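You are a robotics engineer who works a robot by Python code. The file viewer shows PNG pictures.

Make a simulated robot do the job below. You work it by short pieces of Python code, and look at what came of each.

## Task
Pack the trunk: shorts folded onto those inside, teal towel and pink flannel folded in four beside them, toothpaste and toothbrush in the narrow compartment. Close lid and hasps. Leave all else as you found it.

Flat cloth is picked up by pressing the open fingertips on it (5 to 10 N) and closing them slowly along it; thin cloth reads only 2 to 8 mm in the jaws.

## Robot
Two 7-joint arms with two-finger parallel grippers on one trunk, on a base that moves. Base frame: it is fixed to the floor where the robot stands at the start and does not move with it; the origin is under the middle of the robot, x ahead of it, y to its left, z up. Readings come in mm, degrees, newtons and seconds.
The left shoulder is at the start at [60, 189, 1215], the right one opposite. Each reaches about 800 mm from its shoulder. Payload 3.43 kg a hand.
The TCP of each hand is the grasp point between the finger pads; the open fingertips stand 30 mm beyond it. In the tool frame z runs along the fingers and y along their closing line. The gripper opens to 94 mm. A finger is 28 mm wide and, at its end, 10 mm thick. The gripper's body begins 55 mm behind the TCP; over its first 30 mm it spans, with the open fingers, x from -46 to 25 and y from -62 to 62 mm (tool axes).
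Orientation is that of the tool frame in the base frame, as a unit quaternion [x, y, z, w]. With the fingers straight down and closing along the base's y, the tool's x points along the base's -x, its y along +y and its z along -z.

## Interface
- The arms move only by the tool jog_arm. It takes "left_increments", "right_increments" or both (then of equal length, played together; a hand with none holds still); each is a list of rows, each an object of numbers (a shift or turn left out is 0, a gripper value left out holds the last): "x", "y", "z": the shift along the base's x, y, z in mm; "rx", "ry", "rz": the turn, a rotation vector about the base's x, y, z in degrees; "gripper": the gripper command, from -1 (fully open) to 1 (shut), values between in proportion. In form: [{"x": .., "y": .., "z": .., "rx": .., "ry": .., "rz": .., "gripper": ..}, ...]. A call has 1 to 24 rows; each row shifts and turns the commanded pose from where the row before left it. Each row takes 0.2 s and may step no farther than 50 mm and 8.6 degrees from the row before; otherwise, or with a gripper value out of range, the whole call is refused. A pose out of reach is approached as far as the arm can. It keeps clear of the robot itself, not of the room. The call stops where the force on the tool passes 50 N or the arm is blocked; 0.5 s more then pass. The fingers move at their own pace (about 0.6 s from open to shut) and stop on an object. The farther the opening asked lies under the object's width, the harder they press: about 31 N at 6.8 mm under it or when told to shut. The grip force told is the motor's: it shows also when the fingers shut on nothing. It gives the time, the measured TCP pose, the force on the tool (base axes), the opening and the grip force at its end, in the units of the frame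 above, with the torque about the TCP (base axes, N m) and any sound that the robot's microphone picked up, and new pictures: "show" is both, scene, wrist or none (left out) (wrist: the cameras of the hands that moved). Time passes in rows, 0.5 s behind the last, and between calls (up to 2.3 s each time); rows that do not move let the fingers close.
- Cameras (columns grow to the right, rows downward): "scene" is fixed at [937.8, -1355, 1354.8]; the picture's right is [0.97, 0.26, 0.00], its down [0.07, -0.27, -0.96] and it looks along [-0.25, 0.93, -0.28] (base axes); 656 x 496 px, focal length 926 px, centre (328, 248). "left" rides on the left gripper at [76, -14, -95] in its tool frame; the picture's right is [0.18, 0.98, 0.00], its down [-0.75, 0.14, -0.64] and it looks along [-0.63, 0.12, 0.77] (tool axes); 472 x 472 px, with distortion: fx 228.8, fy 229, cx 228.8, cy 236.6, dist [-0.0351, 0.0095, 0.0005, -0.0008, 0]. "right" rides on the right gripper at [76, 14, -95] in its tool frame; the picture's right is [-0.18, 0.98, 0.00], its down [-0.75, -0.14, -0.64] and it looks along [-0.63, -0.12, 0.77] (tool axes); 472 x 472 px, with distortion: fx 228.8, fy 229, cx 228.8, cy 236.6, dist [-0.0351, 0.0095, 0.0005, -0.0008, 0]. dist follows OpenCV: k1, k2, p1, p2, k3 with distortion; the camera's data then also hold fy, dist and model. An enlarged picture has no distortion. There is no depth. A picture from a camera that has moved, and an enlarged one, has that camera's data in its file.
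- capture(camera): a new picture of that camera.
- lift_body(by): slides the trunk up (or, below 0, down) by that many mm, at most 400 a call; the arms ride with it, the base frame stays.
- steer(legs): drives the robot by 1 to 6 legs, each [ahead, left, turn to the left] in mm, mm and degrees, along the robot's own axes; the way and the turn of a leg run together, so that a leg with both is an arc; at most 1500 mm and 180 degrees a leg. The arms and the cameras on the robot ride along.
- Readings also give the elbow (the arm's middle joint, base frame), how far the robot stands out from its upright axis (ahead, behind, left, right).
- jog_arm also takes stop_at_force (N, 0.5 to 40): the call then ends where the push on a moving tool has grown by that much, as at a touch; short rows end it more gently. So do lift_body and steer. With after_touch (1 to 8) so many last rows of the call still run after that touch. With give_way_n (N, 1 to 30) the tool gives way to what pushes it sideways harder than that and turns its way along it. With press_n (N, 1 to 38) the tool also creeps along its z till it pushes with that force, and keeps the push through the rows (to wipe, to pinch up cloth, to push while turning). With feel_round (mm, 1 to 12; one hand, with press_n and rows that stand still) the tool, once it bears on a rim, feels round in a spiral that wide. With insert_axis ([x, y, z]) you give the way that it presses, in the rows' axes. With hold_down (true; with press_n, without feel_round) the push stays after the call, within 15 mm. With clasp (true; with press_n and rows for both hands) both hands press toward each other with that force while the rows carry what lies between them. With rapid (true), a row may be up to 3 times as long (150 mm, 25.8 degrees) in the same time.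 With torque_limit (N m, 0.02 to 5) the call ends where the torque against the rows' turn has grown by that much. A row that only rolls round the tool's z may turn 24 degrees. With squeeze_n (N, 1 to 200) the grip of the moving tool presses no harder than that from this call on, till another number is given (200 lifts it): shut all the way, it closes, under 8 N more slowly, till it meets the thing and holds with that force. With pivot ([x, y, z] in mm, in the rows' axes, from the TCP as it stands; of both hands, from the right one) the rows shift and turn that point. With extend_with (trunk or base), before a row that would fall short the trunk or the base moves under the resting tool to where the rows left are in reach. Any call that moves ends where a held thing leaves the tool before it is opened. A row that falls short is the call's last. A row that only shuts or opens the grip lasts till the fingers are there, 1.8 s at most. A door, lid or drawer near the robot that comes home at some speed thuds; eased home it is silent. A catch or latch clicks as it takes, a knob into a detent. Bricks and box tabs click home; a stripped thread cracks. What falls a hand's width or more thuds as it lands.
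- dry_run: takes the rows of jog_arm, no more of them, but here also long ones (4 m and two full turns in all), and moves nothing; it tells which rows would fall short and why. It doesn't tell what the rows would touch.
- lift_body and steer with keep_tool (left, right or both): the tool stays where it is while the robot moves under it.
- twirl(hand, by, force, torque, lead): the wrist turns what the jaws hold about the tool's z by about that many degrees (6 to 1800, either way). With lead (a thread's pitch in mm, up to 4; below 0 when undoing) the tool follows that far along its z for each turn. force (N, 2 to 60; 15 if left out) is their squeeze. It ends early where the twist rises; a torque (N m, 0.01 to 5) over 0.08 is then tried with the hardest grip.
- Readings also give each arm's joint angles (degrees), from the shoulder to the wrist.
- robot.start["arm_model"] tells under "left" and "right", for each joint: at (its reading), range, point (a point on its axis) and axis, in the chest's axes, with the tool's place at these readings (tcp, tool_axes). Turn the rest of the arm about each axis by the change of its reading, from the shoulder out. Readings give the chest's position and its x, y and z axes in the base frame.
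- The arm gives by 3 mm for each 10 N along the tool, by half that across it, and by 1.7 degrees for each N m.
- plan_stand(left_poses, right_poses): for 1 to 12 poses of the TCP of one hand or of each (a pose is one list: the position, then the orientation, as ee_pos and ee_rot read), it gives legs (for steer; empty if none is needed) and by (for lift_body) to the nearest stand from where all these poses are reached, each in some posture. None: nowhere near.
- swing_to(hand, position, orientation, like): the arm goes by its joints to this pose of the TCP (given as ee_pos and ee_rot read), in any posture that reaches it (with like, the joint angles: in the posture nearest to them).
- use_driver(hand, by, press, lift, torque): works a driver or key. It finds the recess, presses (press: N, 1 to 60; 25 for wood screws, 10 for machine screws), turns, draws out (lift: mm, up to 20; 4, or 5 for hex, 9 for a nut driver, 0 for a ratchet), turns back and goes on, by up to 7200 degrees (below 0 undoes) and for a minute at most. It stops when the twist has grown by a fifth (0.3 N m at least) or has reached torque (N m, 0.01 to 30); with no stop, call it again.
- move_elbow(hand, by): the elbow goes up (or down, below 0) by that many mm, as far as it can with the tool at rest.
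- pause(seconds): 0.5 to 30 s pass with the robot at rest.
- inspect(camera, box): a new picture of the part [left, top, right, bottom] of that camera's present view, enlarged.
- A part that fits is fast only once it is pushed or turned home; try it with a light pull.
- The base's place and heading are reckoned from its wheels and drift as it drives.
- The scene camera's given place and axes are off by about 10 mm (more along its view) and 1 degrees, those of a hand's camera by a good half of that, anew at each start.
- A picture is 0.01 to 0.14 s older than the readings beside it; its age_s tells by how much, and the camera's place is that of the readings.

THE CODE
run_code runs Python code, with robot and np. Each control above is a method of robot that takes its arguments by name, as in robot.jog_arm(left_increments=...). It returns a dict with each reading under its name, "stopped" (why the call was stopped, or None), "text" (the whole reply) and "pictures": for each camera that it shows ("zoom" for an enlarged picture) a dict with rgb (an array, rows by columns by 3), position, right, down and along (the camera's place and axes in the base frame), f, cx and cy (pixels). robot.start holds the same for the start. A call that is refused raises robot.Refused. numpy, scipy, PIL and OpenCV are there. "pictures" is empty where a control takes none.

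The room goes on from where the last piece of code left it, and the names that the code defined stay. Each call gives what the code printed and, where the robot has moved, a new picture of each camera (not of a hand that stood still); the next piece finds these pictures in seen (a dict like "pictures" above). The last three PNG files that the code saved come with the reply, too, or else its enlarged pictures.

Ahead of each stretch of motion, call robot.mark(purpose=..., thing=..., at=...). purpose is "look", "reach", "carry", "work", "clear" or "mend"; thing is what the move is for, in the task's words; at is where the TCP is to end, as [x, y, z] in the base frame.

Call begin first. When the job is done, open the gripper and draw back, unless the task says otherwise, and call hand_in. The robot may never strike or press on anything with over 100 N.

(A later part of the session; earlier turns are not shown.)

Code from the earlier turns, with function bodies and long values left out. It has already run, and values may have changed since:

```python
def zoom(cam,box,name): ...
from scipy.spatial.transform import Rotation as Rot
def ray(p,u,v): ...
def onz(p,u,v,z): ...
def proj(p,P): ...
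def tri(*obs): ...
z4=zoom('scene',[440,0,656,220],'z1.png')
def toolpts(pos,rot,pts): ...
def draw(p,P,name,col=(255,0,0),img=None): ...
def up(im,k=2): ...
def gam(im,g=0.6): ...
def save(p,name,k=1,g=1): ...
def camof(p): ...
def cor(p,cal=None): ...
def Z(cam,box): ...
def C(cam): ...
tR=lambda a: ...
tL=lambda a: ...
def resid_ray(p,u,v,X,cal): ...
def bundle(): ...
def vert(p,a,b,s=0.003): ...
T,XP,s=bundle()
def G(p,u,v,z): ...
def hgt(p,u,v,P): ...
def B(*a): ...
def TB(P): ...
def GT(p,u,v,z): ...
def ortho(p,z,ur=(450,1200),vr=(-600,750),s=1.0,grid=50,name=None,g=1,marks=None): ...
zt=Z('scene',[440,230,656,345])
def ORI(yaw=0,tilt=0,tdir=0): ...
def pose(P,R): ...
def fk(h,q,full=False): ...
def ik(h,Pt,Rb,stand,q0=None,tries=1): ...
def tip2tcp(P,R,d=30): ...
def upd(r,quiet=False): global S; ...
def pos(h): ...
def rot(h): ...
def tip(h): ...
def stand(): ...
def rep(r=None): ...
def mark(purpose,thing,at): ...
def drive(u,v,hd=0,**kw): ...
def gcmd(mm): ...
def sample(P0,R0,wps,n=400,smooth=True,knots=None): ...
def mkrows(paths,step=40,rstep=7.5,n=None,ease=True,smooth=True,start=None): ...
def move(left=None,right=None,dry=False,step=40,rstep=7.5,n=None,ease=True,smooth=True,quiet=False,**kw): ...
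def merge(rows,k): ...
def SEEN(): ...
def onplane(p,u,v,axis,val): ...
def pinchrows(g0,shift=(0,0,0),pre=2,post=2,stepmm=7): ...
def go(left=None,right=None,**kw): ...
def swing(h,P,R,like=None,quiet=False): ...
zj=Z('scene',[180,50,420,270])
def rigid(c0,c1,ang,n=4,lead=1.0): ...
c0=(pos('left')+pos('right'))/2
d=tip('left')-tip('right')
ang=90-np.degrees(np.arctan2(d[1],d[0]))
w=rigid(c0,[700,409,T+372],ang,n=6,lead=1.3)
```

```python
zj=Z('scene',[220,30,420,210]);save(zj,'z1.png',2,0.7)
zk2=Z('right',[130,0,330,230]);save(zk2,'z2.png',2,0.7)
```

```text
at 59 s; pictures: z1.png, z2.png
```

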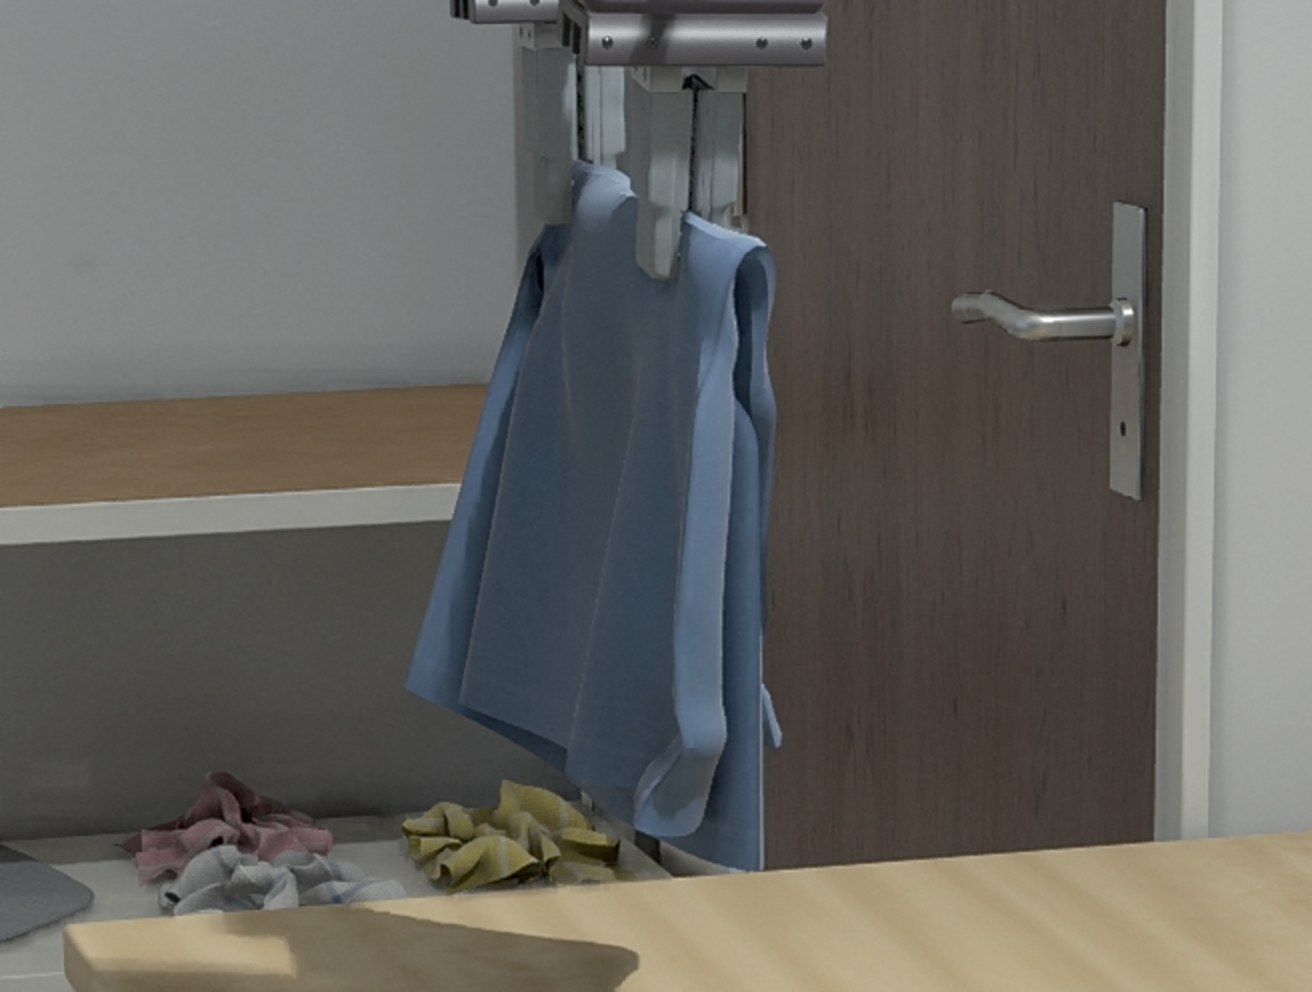

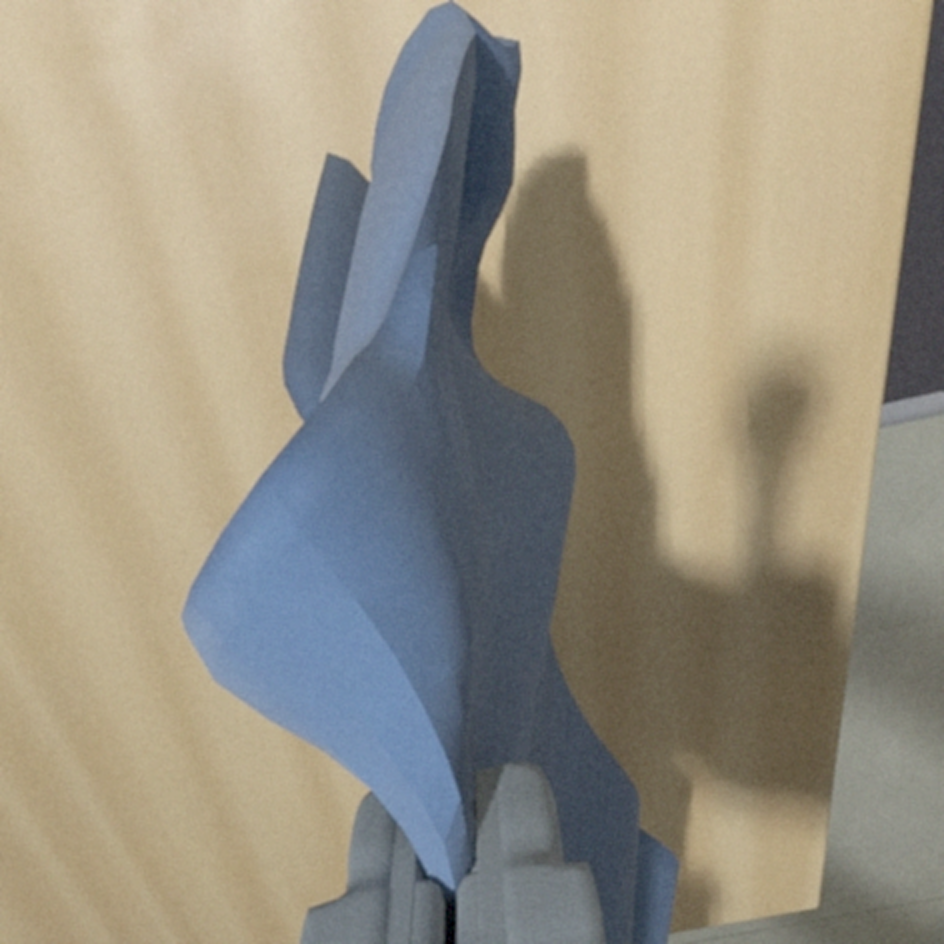

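```python
for nm,(u,v),vv in [('inner lowest',(760,868),260),('outer hem corner',(680,835),225),('outer ridge',(760,245),255),('inner ridge',(742,405),290),('inner hem L',(406,687),530),('outer hem L',(462,704),490),('waist corner',(778,745),310),('right tip',(660,278),322)]:
    print(nm,onplane(zj,u/2,v/2,1,vv)-[0,0,T], onplane(zj,u/2,v/2,0,700)-[0,0,T])
zk=Z('left',[130,0,340,230]);save(zk,'z2.png',2,0.7)
zj2=Z('scene',[270,110,380,193]);save(zj2,'z1.png',2,0.6)
```

```text
inner lowest [713.8 260.  111.8] [700.  212.5 123.5]
outer hem corner [671.6 225.  135.9] [700.  329.1 111.1]
outer ridge [714.8 255.  356.2] [700.  204.  362.2]
inner ridge [717.1 290.  290.5] [700.  230.6 299.4]
inner hem L [631.1 530.  139. ] [700.  849.7  74. ]
outer hem L [647. 490. 138.] [700.  723.4  89.6]
waist corner [736.4 310.  149.8] [700.  186.3 177.1]
right tip [693.3 322.  337.2] [700.  346.8 334.2]
at 59 s; pictures: z2.png, z1.png
```

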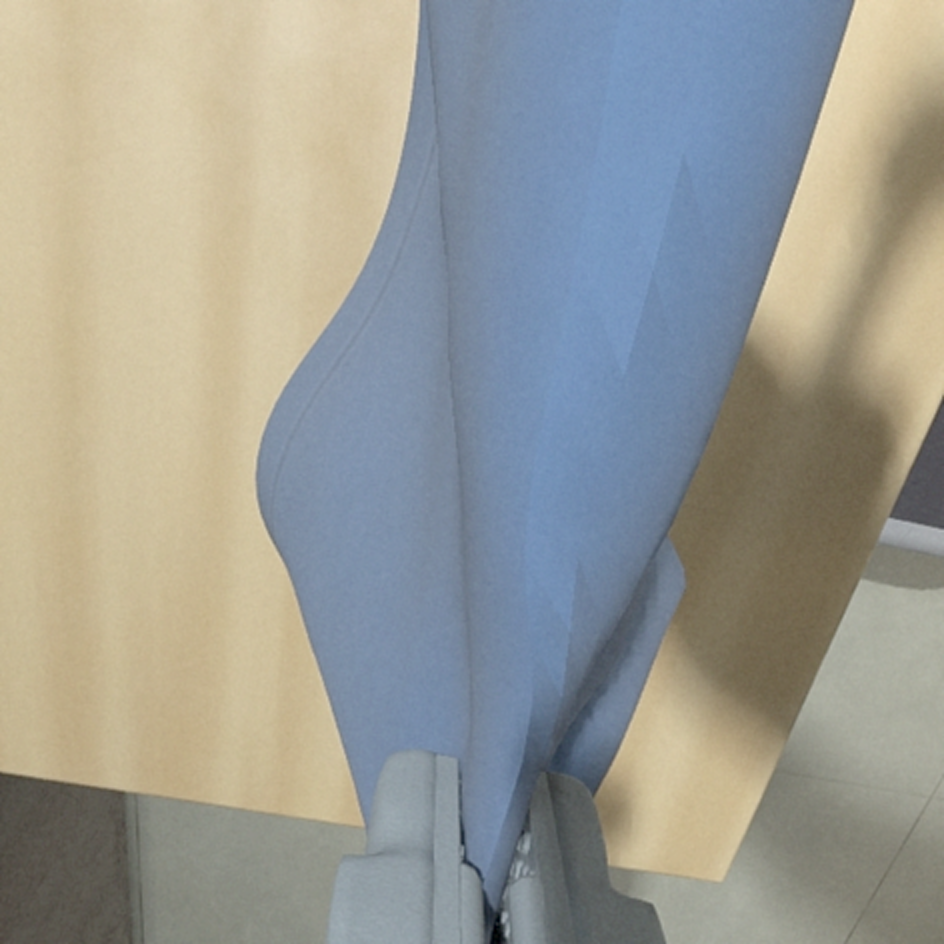

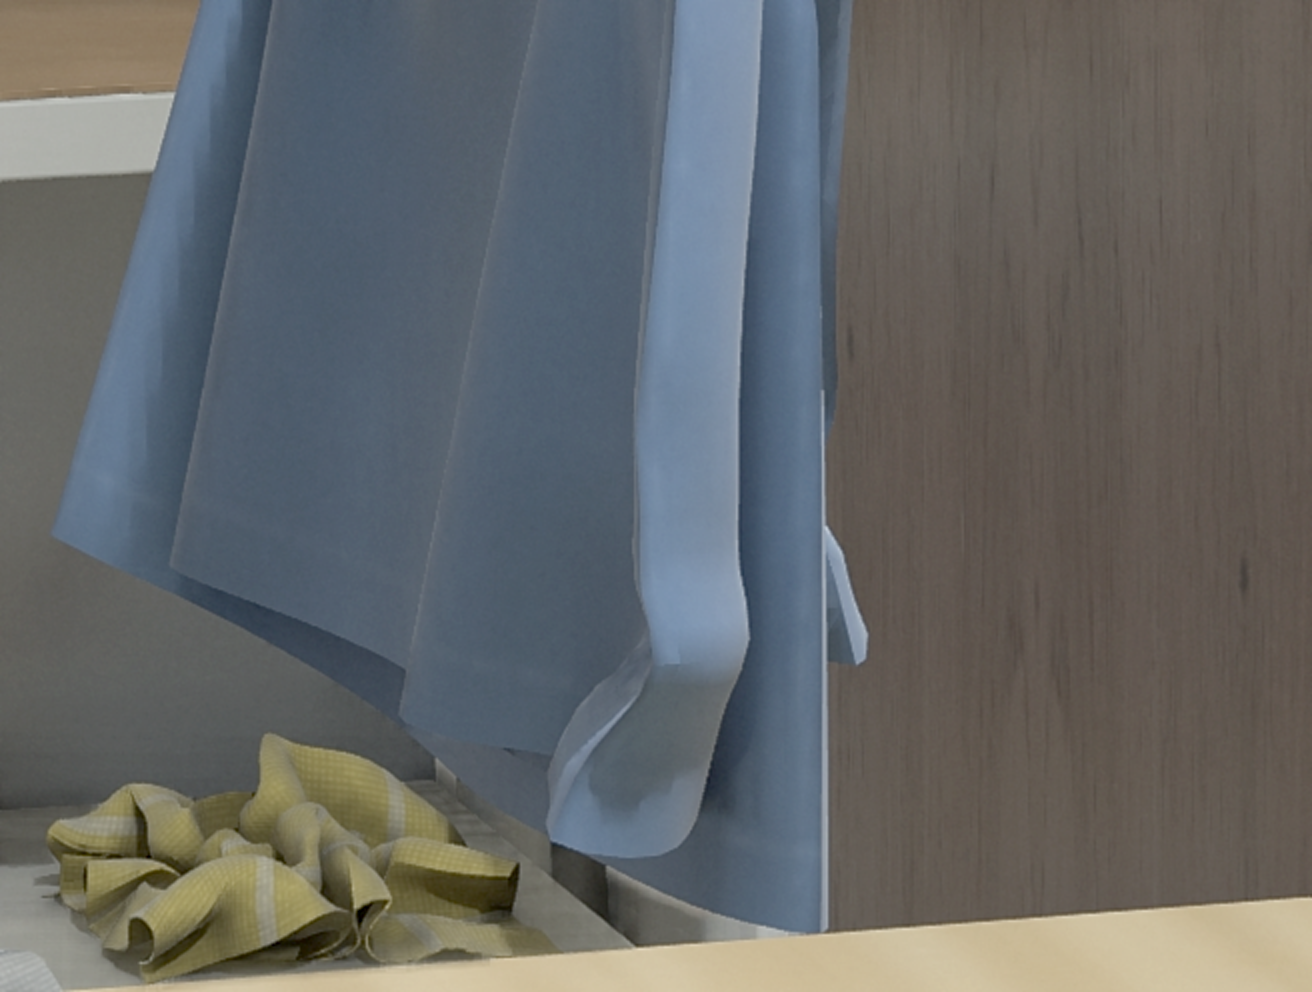

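```python
go([(pos('left')+[0,0,32],None,0)],[(pos('right')+[0,0,32],None,0)],n=3,quiet=True)
drive(450,-125,0)
zj=Z('scene',[340,30,656,340]);save(zj,'z1.png',2,0.7)
```

```text
left tcp [ 876.8  -22.5 1181.7] z [-0.0, 0.0, -1.0] y [-1.0, -0.01, 0.0] F [-0.1 -1.6 -0.8] gap 7.9 grip 18.1 q [-15, 44, -7, 117, 0, 25, 106]
right tcp [ 879.6 -204.5 1184.9] z [-0.01, 0.14, -0.99] y [-1.0, -0.01, 0.01] F [ 0.6  2.1 -1.9] gap 6.6 grip 21.9 q [-10, 47, -14, 122, -161, -25, 83]
stand [ 449.4 -112.8    0.8 1399. ] t 64.0
at 64 s; pictures: scene, right, left, z1.png
```

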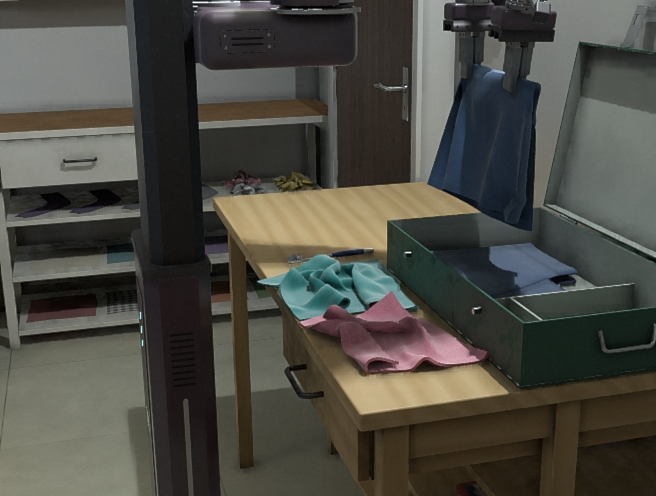

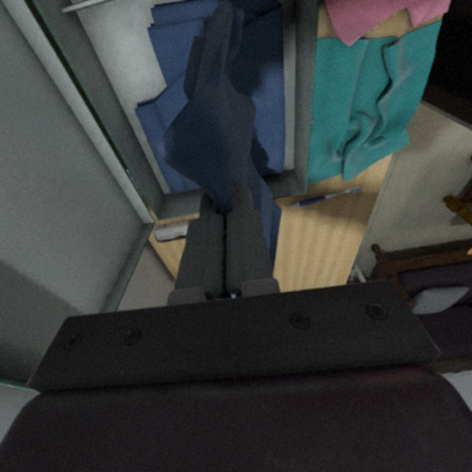

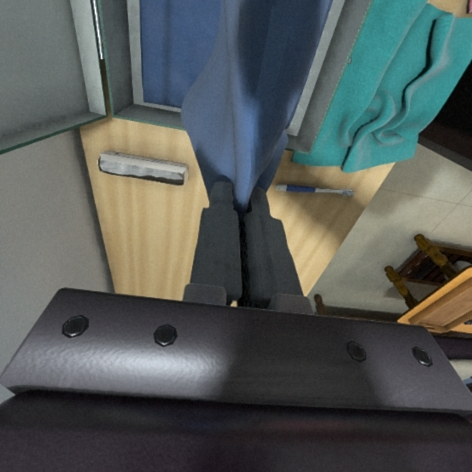

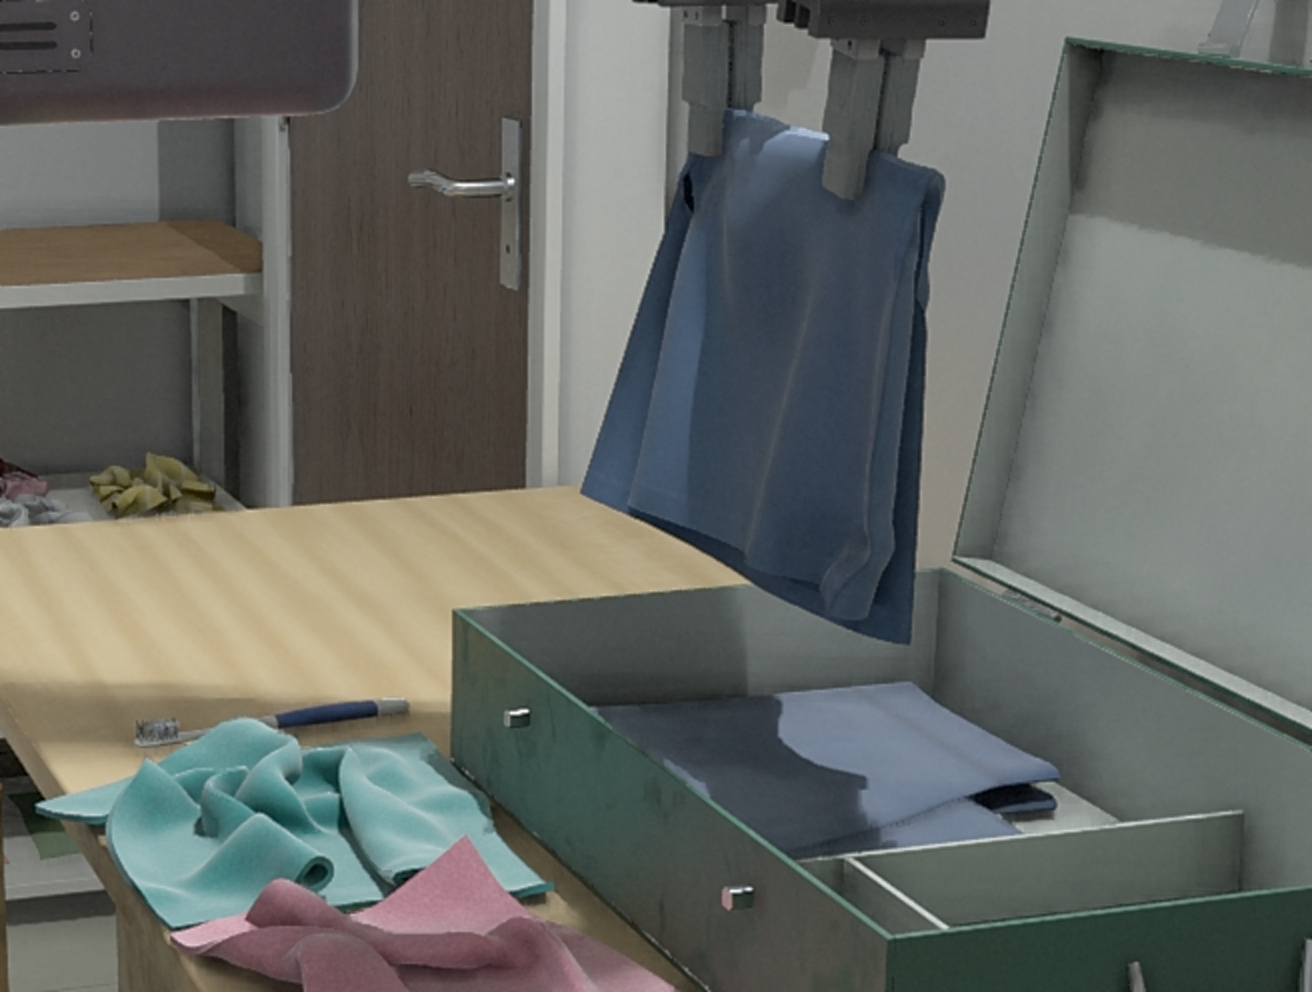

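```python
SEEN();R7=seen['right'];L7=seen['left']
zr7=Z('right',[60,0,460,260]);zl7=Z('left',[60,0,460,260])
a=ortho(R7,T+12,ur=(450,1150),vr=(-380,200),s=1.3,g=0.6)
b=ortho(L7,T+5,ur=(450,1150),vr=(-330,250),s=1.3,g=0.6)
save(np.hstack([b,a]),'z1.png')
save(zl7,'z2.png',2,0.6);save(zr7,'z3.png',2,0.6)
```

```text
at 67 s; pictures: z1.png, z2.png, z3.png
```

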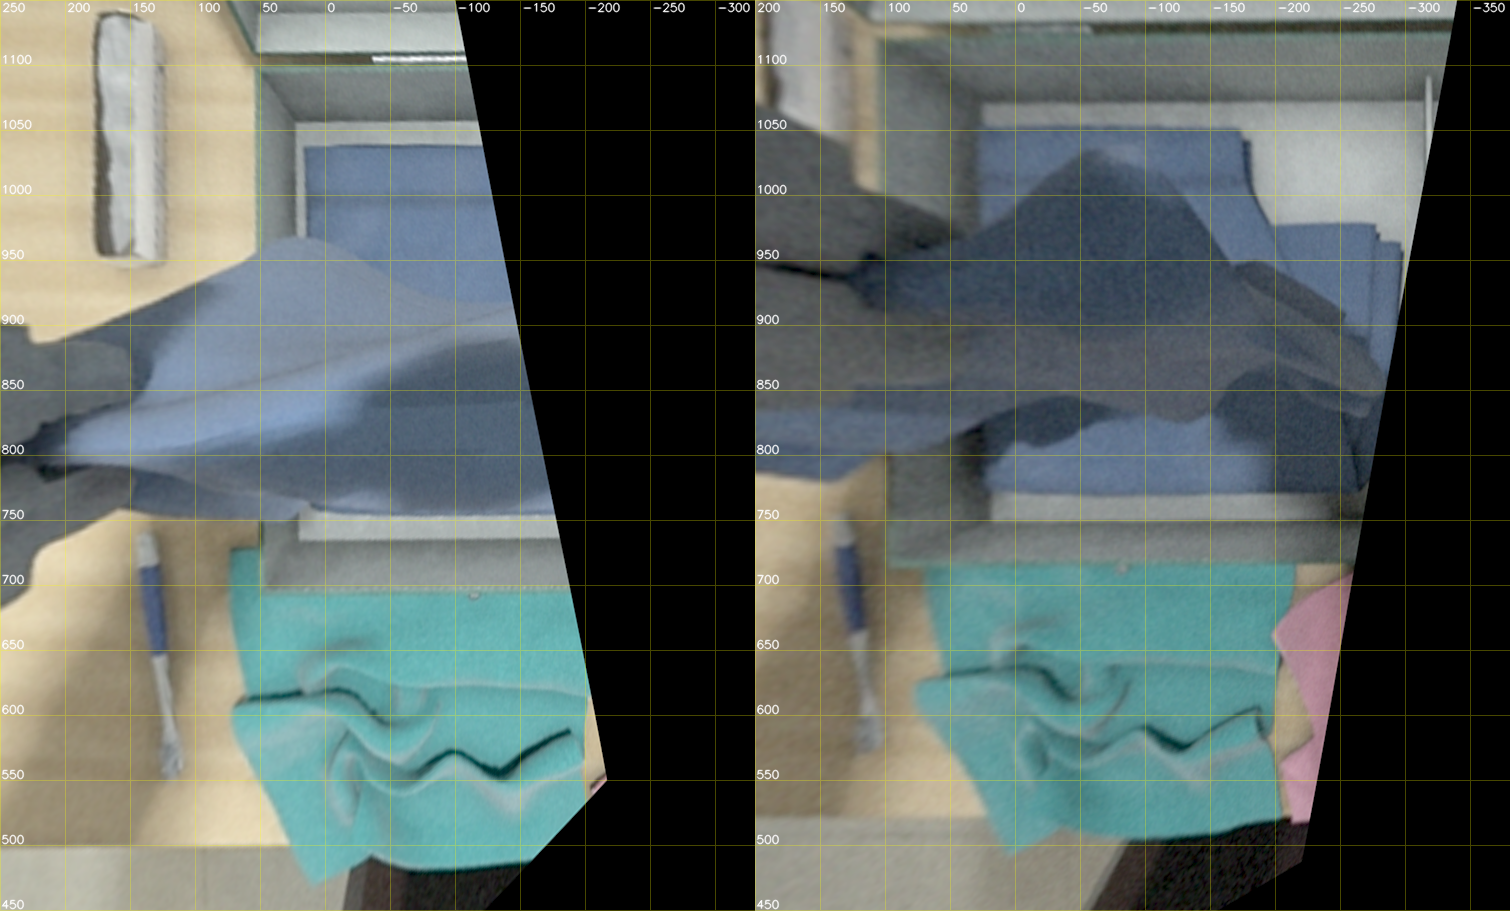

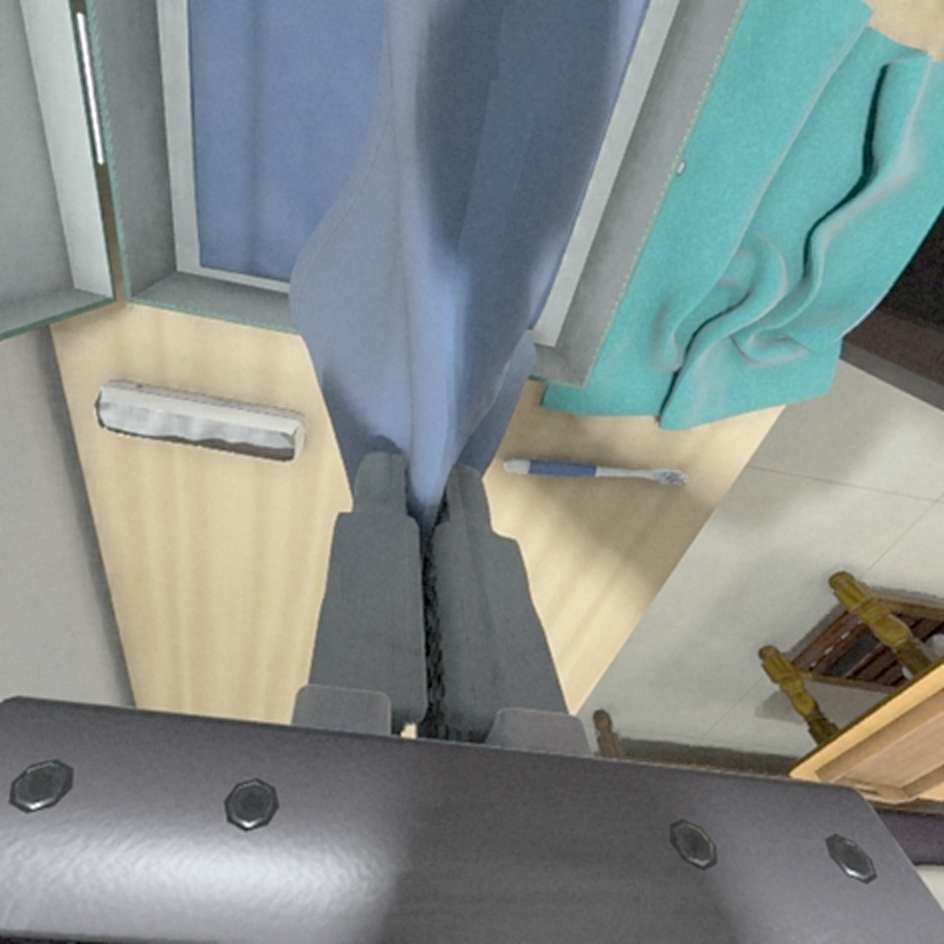

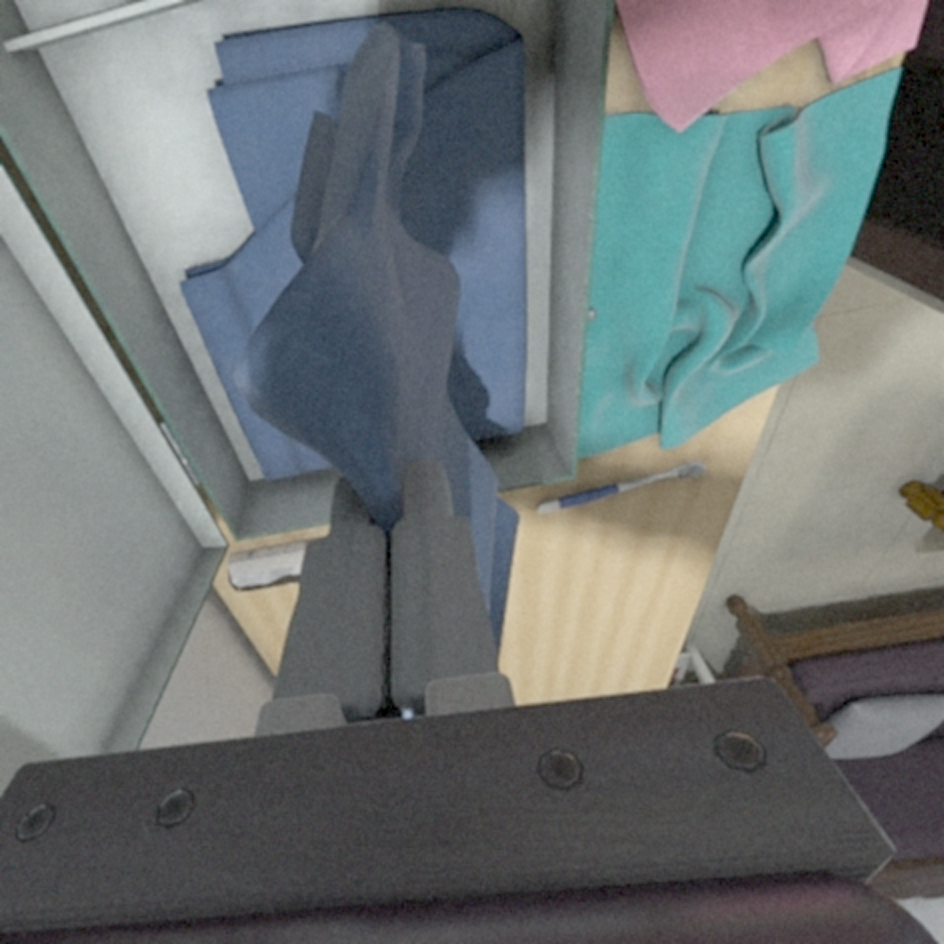

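```python
def TT(*obs):
    X,r=tri(*[(cor(p),u,v) for p,u,v in obs]);X=TB(X);return np.round(X-[0,0,T],0),r
print('inner hem corner',TT((zj,582/2,492/2),(zr7,518/2,512/2)))
print('inner hem corner',TT((zj,582/2,492/2),(zl7,533/2,335/2)))
print('outer hem corner',TT((zj,630/2,510/2),(zl7,530/2,328/2)))
print('lowest',TT((zj,910/2,643/2),(zr7,383/2,25/2)))
print('tips',tip('left')-[0,0,T],tip('right')-[0,0,T])
print(onplane(zj,725/2,155/2,1,tip('left')[1])-[0,0,T],onplane(zj,868/2,195/2,1,tip('right')[1])-[0,0,T])
```

```text
inner hem corner (array([810., -13., 174.]), [2.3, 2.3])
inner hem corner (array([807., -24., 176.]), [1.1, 1.1])
outer hem corner (array([821., -33., 171.]), [14.4, 14.4])
lowest (array([ 871., -293.,  151.]), [12.2, 12.2])
tips [876.8 -22.4 372.5] [ 879.2 -200.3  376. ]
[894.  -22.4 370.2] [ 896.2 -200.3  368.6]
at 67 s; pictures: none, as the robot has not moved
```

```python
RLc,RRc=rot('left'),rot('right')
def tiltby(R,t,tdir=0):
    a=np.radians(tdir);ax=B([np.sin(a),-np.cos(a),0]);return Rot.from_rotvec(ax*np.radians(t))*R
dlr=tip('right')-tip('left');dlr[0]=0;dlr[2]=2
def both(path):
    wl=[];wr=[]
    for p,t in path:
        A=tiltby(RLc,t);Bq=tiltby(RRc,t)
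        wl.append((tip2tcp(p,A),A));wr.append((tip2tcp(np.array(p)+dlr,Bq),Bq))
    return wl,wr
p1=[([950,-42,T+335],3),([995,-42,T+285],6),([1050,-42,T+228],10)]
p2=[([1000,-42,T+205],10),([900,-42,T+130],6),([830,-42,T+72],2),([797,-42,T+46],0)]
wl,wr=both(p1+p2);move(wl,wr,dry=True,step=30)
```

```text
dry 19 rows: every row is in reach
at 67 s; pictures: scene
```

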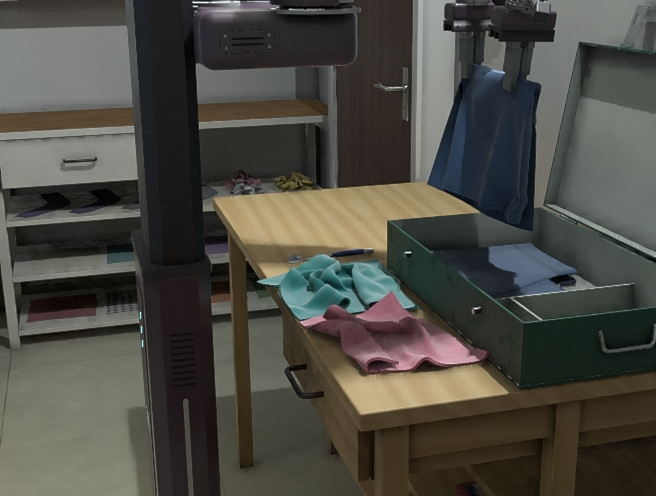

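```python
mark('carry','shorts',[797,-42,T+76])
wl,wr=both(p1);go(wl,wr,step=25)
zj=Z('scene',[400,80,640,320]);save(zj,'z1.png',2,0.7)
```

```text
left tcp [1044.3  -41.9 1036. ] z [0.17, -0.0, -0.99] y [-0.98, -0.01, -0.17] F [ 0.  -2.4 -0.9] gap 7.9 grip 18.2 q [-14, 83, -10, 69, -5, 28, 107]
right tcp [1045.  -222.8 1038.1] z [0.15, 0.14, -0.98] y [-0.99, -0.01, -0.15] F [ 0.4  3.6 -1.1] gap 6.3 grip 22.1 q [-5, 83, -14, 75, -164, -26, 81]
stand [ 449.4 -112.9    0.8 1399.1] t 69.3
  | left joints allow a turn about the tool's z of: [280.0, -60.0] | right joints allow a turn about the tool's z of: [90.0, -250.0]
at 70 s; pictures: scene, right, left, z1.png
```

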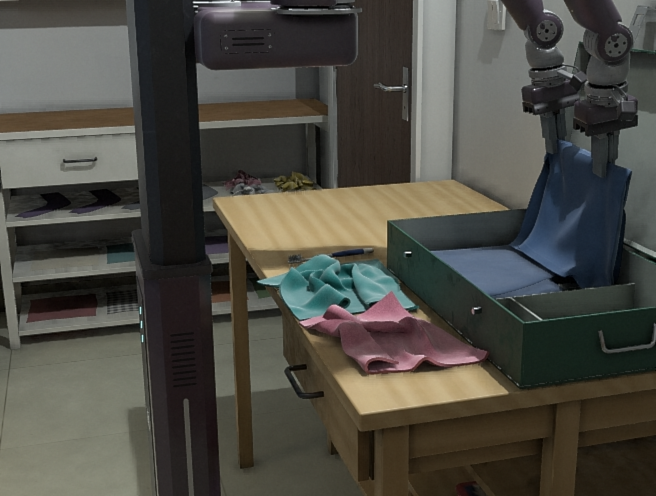

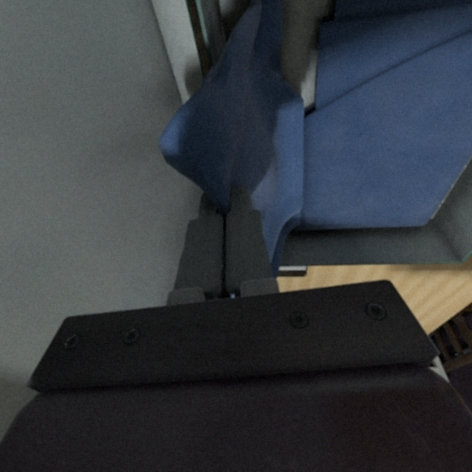

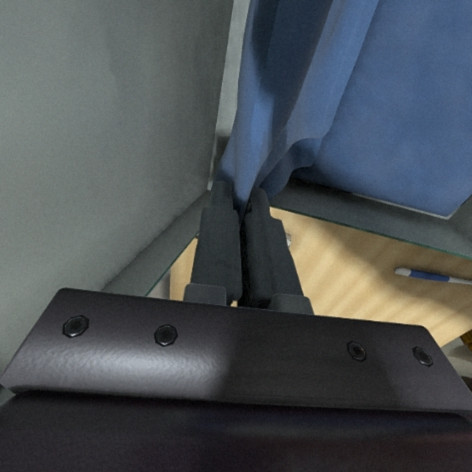

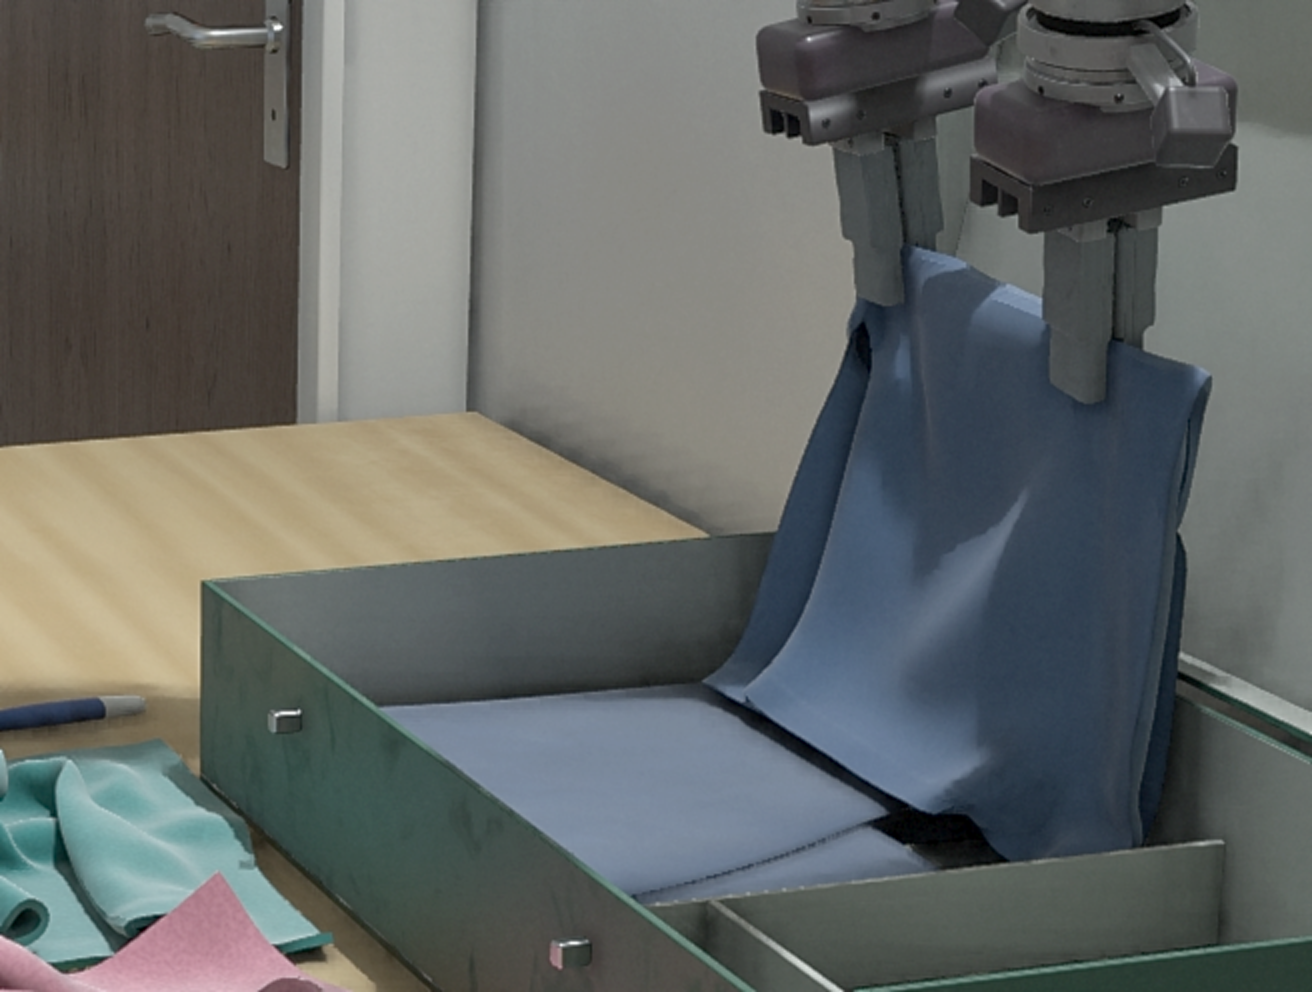

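```python
wl,wr=both([([1025,-42,T+250],12),([990,-42,T+248],12),([955,-42,T+218],12),([925,-42,T+178],10)]);go(wl,wr,step=22)
zj=Z('scene',[400,110,640,320]);save(zj,'z1.png',2,0.7)
```

```text
left tcp [919.8 -42.1 987.8] z [0.17, 0.01, -0.99] y [-0.99, -0.01, -0.17] F [-0.  -0.1 -0.7] gap 7.6 grip 18.6 q [-18, 63, 23, 81, -47, 5, 155]
right tcp [ 920.1 -224.7  989.4] z [0.17, 0.12, -0.98] y [-0.99, -0.01, -0.17] F [-0.1  0.7 -0.7] gap 6.3 grip 21.6 q [-7, 57, 33, 79, -90, -6, 8]
stand [ 449.4 -112.9    0.8 1399. ] t 72.4
  | left joints allow a turn about the tool's z of: [360.0, -50.0] | right joints allow a turn about the tool's z of: [200.0, -250.0]
at 73 s; pictures: scene, right, left, z1.png
```

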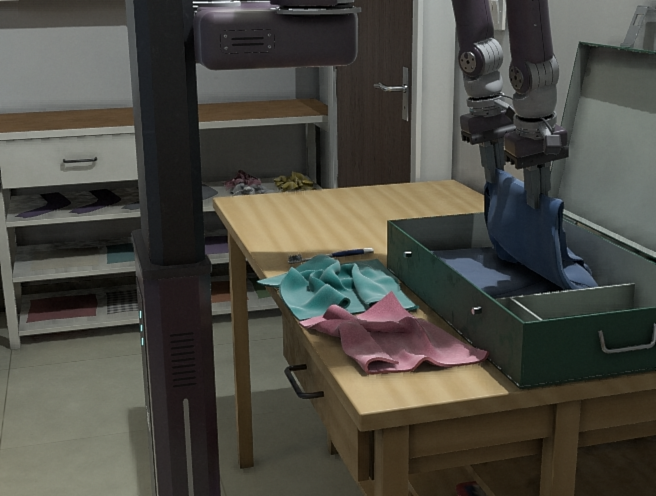

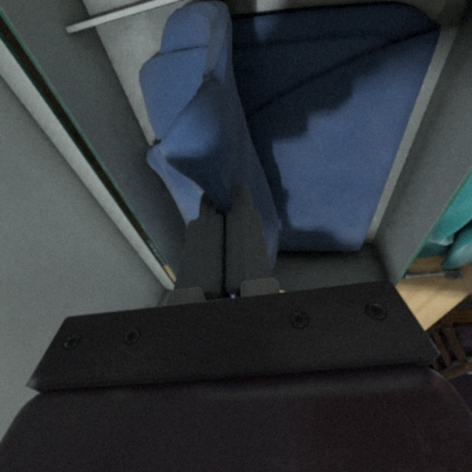

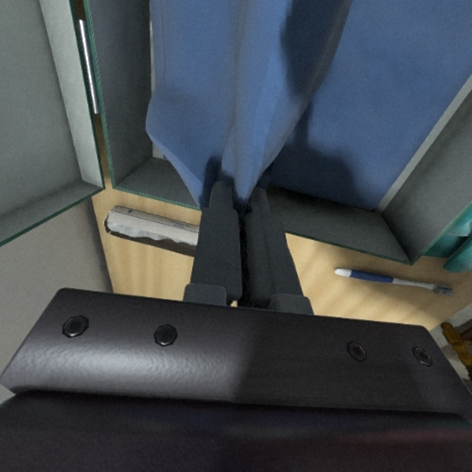

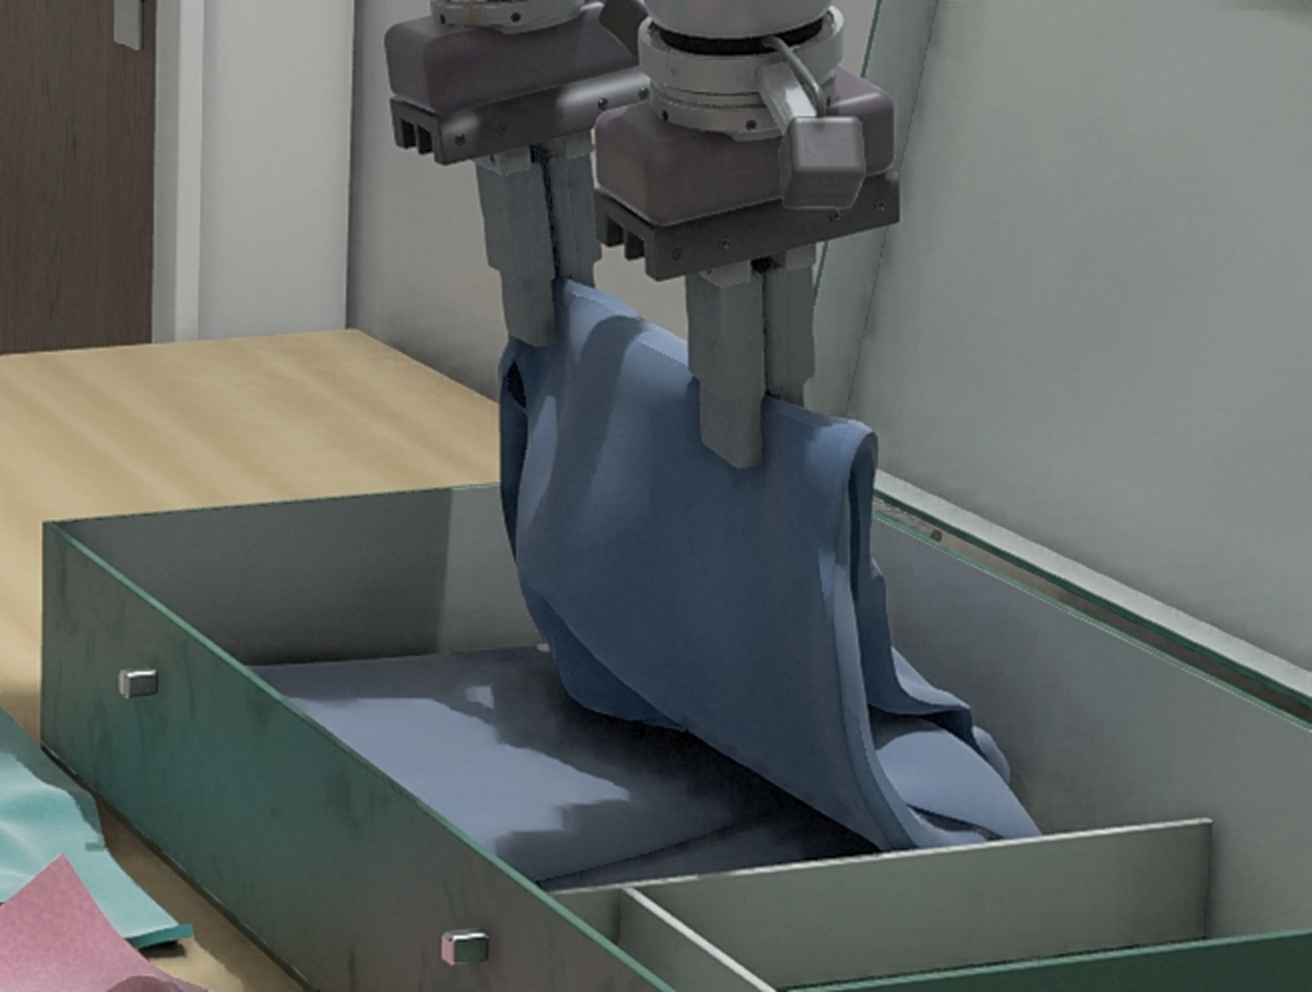

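```python
for tl in ((10,10,10),(6,2,0),(0,0,0)):
    wl,wr=both([([872,-42,T+128],tl[0]),([826,-42,T+82],tl[1]),([790,-42,T+52],tl[2])])
    r=move(wl,wr,dry=True,step=25)
    if 'every row' in r['text']: break
go(wl,wr,step=25)
zj=Z('scene',[380,130,620,330]);save(zj,'z1.png',2,0.7)
```

```text
dry 9 rows: every row is in reach
left tcp [785.8 -42.1 862.6] z [0.18, 0.0, -0.98] y [-0.98, -0.01, -0.18] F [2.6 0.  5.6] gap 8.2 grip 20.4 q [-26, 59, 97, 10, -47, 6, 163]
right tcp [ 787.5 -224.   864.9] z [0.17, 0.14, -0.97] y [-0.98, -0.01, -0.17] F [3.3 0.8 7.4] gap 7.3 grip 23.6 q [-11, 56, 97, 18, -64, -7, -16]
stand [ 449.5 -112.9    0.8 1395.6] t 75.1
  | left joints allow a turn about the tool's z of: [360.0, 0.0] | right joints allow a turn about the tool's z of: [230.0, -160.0]
at 75 s; pictures: scene, right, left, z1.png
```

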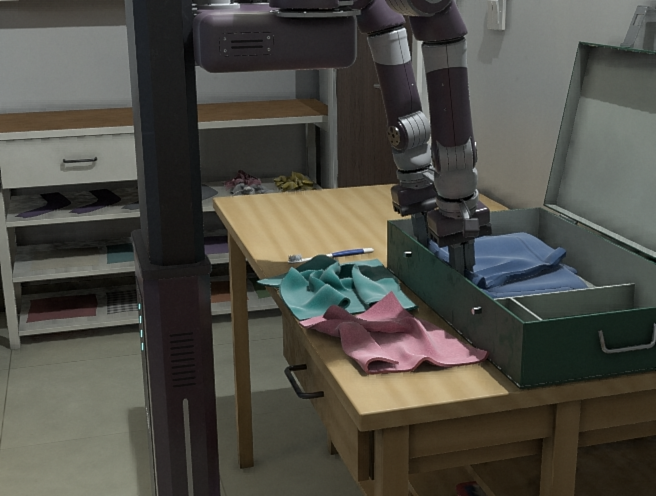

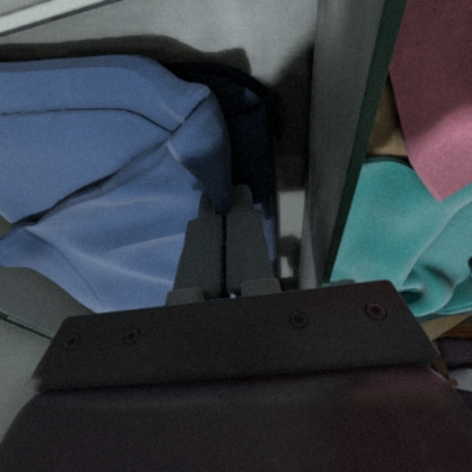

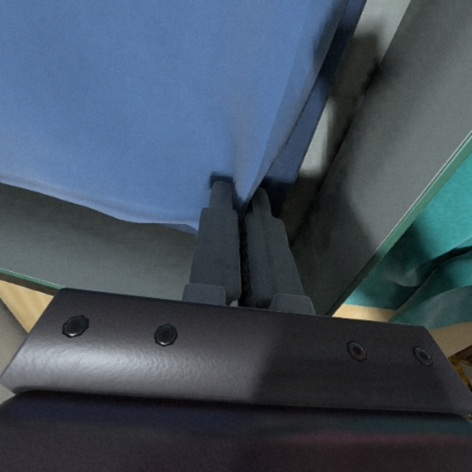

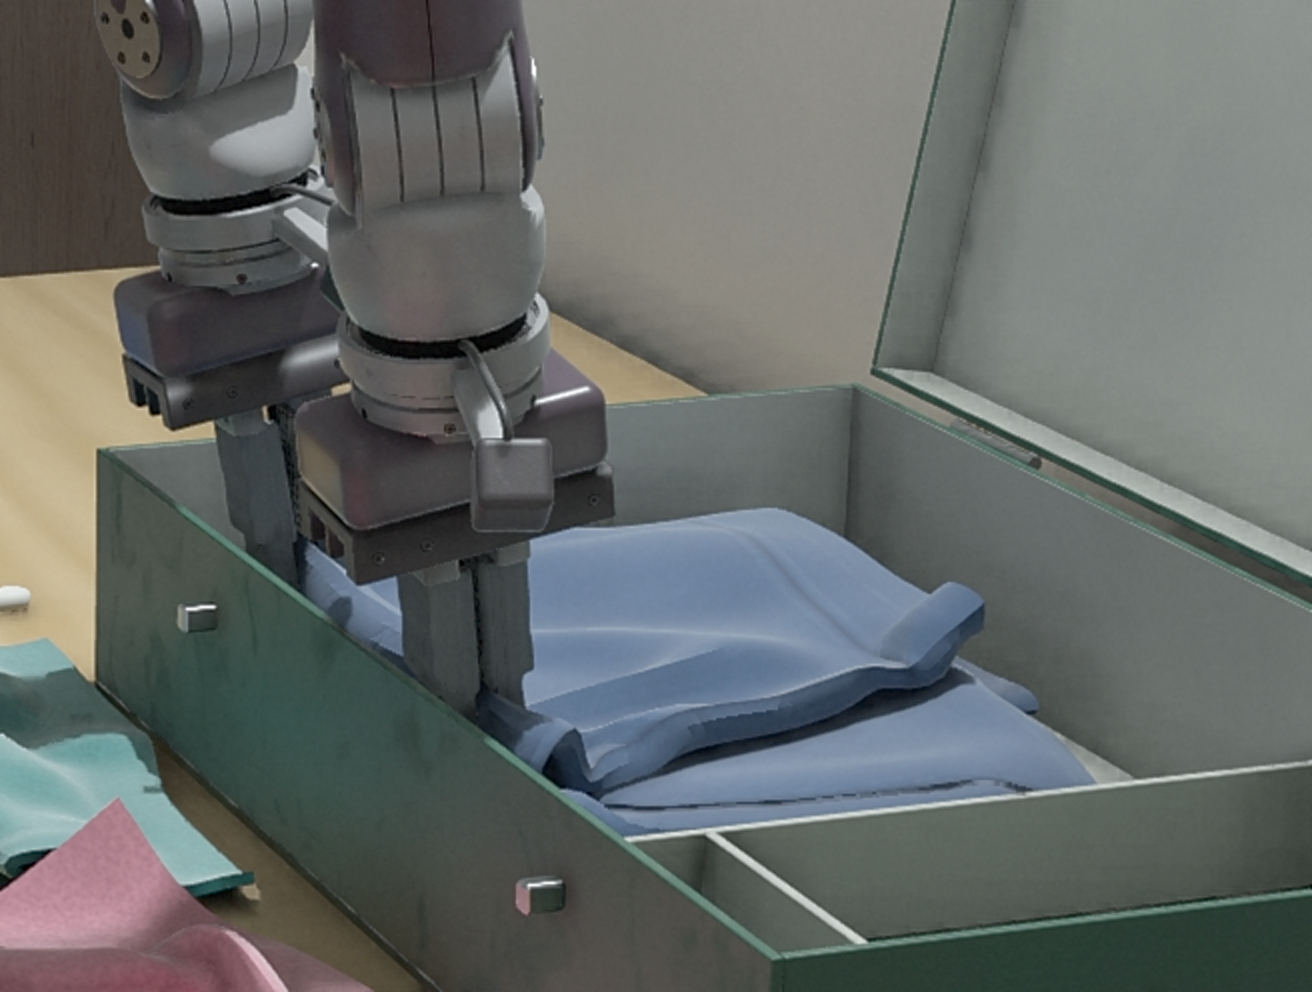

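```python
mark('clear','shorts',[760,-42,T+260])
pl,pr=pos('left'),pos('right')
move([(pl+[3,0,5],None,26)],[(pr+[3,0,5],None,26)],n=2,quiet=True)
pl,pr=pos('left'),pos('right')
go([(pl+[-2,0,45],None),(pl+[-10,0,190],ORI(90),60)],[(pr+[-2,0,45],None),(pr+[-10,0,190],ORI(90),60)],step=30)
zj=Z('scene',[380,170,620,340]);save(zj,'z1.png',2,0.7)
```

```text
left tcp [ 778.2  -41.7 1056.4] z [0.0, -0.0, -1.0] y [-1.0, 0.0, -0.0] F [ 0.2  0.3 -0.3] gap 60.4 grip 0.0 q [-24, 38, 40, 103, -44, 0, 157]
right tcp [ 777.9 -224.3 1057.8] z [0.01, -0.01, -1.0] y [-1.0, 0.0, -0.01] F [-0.1  0.3  0. ] gap 60.1 grip 0.0 q [-16, 30, 52, 98, -53, 1, -20]
stand [ 449.4 -112.9    0.8 1405.2] t 78.5
  | left joints allow a turn about the tool's z of: [360.0, -220.0] | right joints allow a turn about the tool's z of: [240.0, -260.0]
at 78 s; pictures: scene, right, left, z1.png
```

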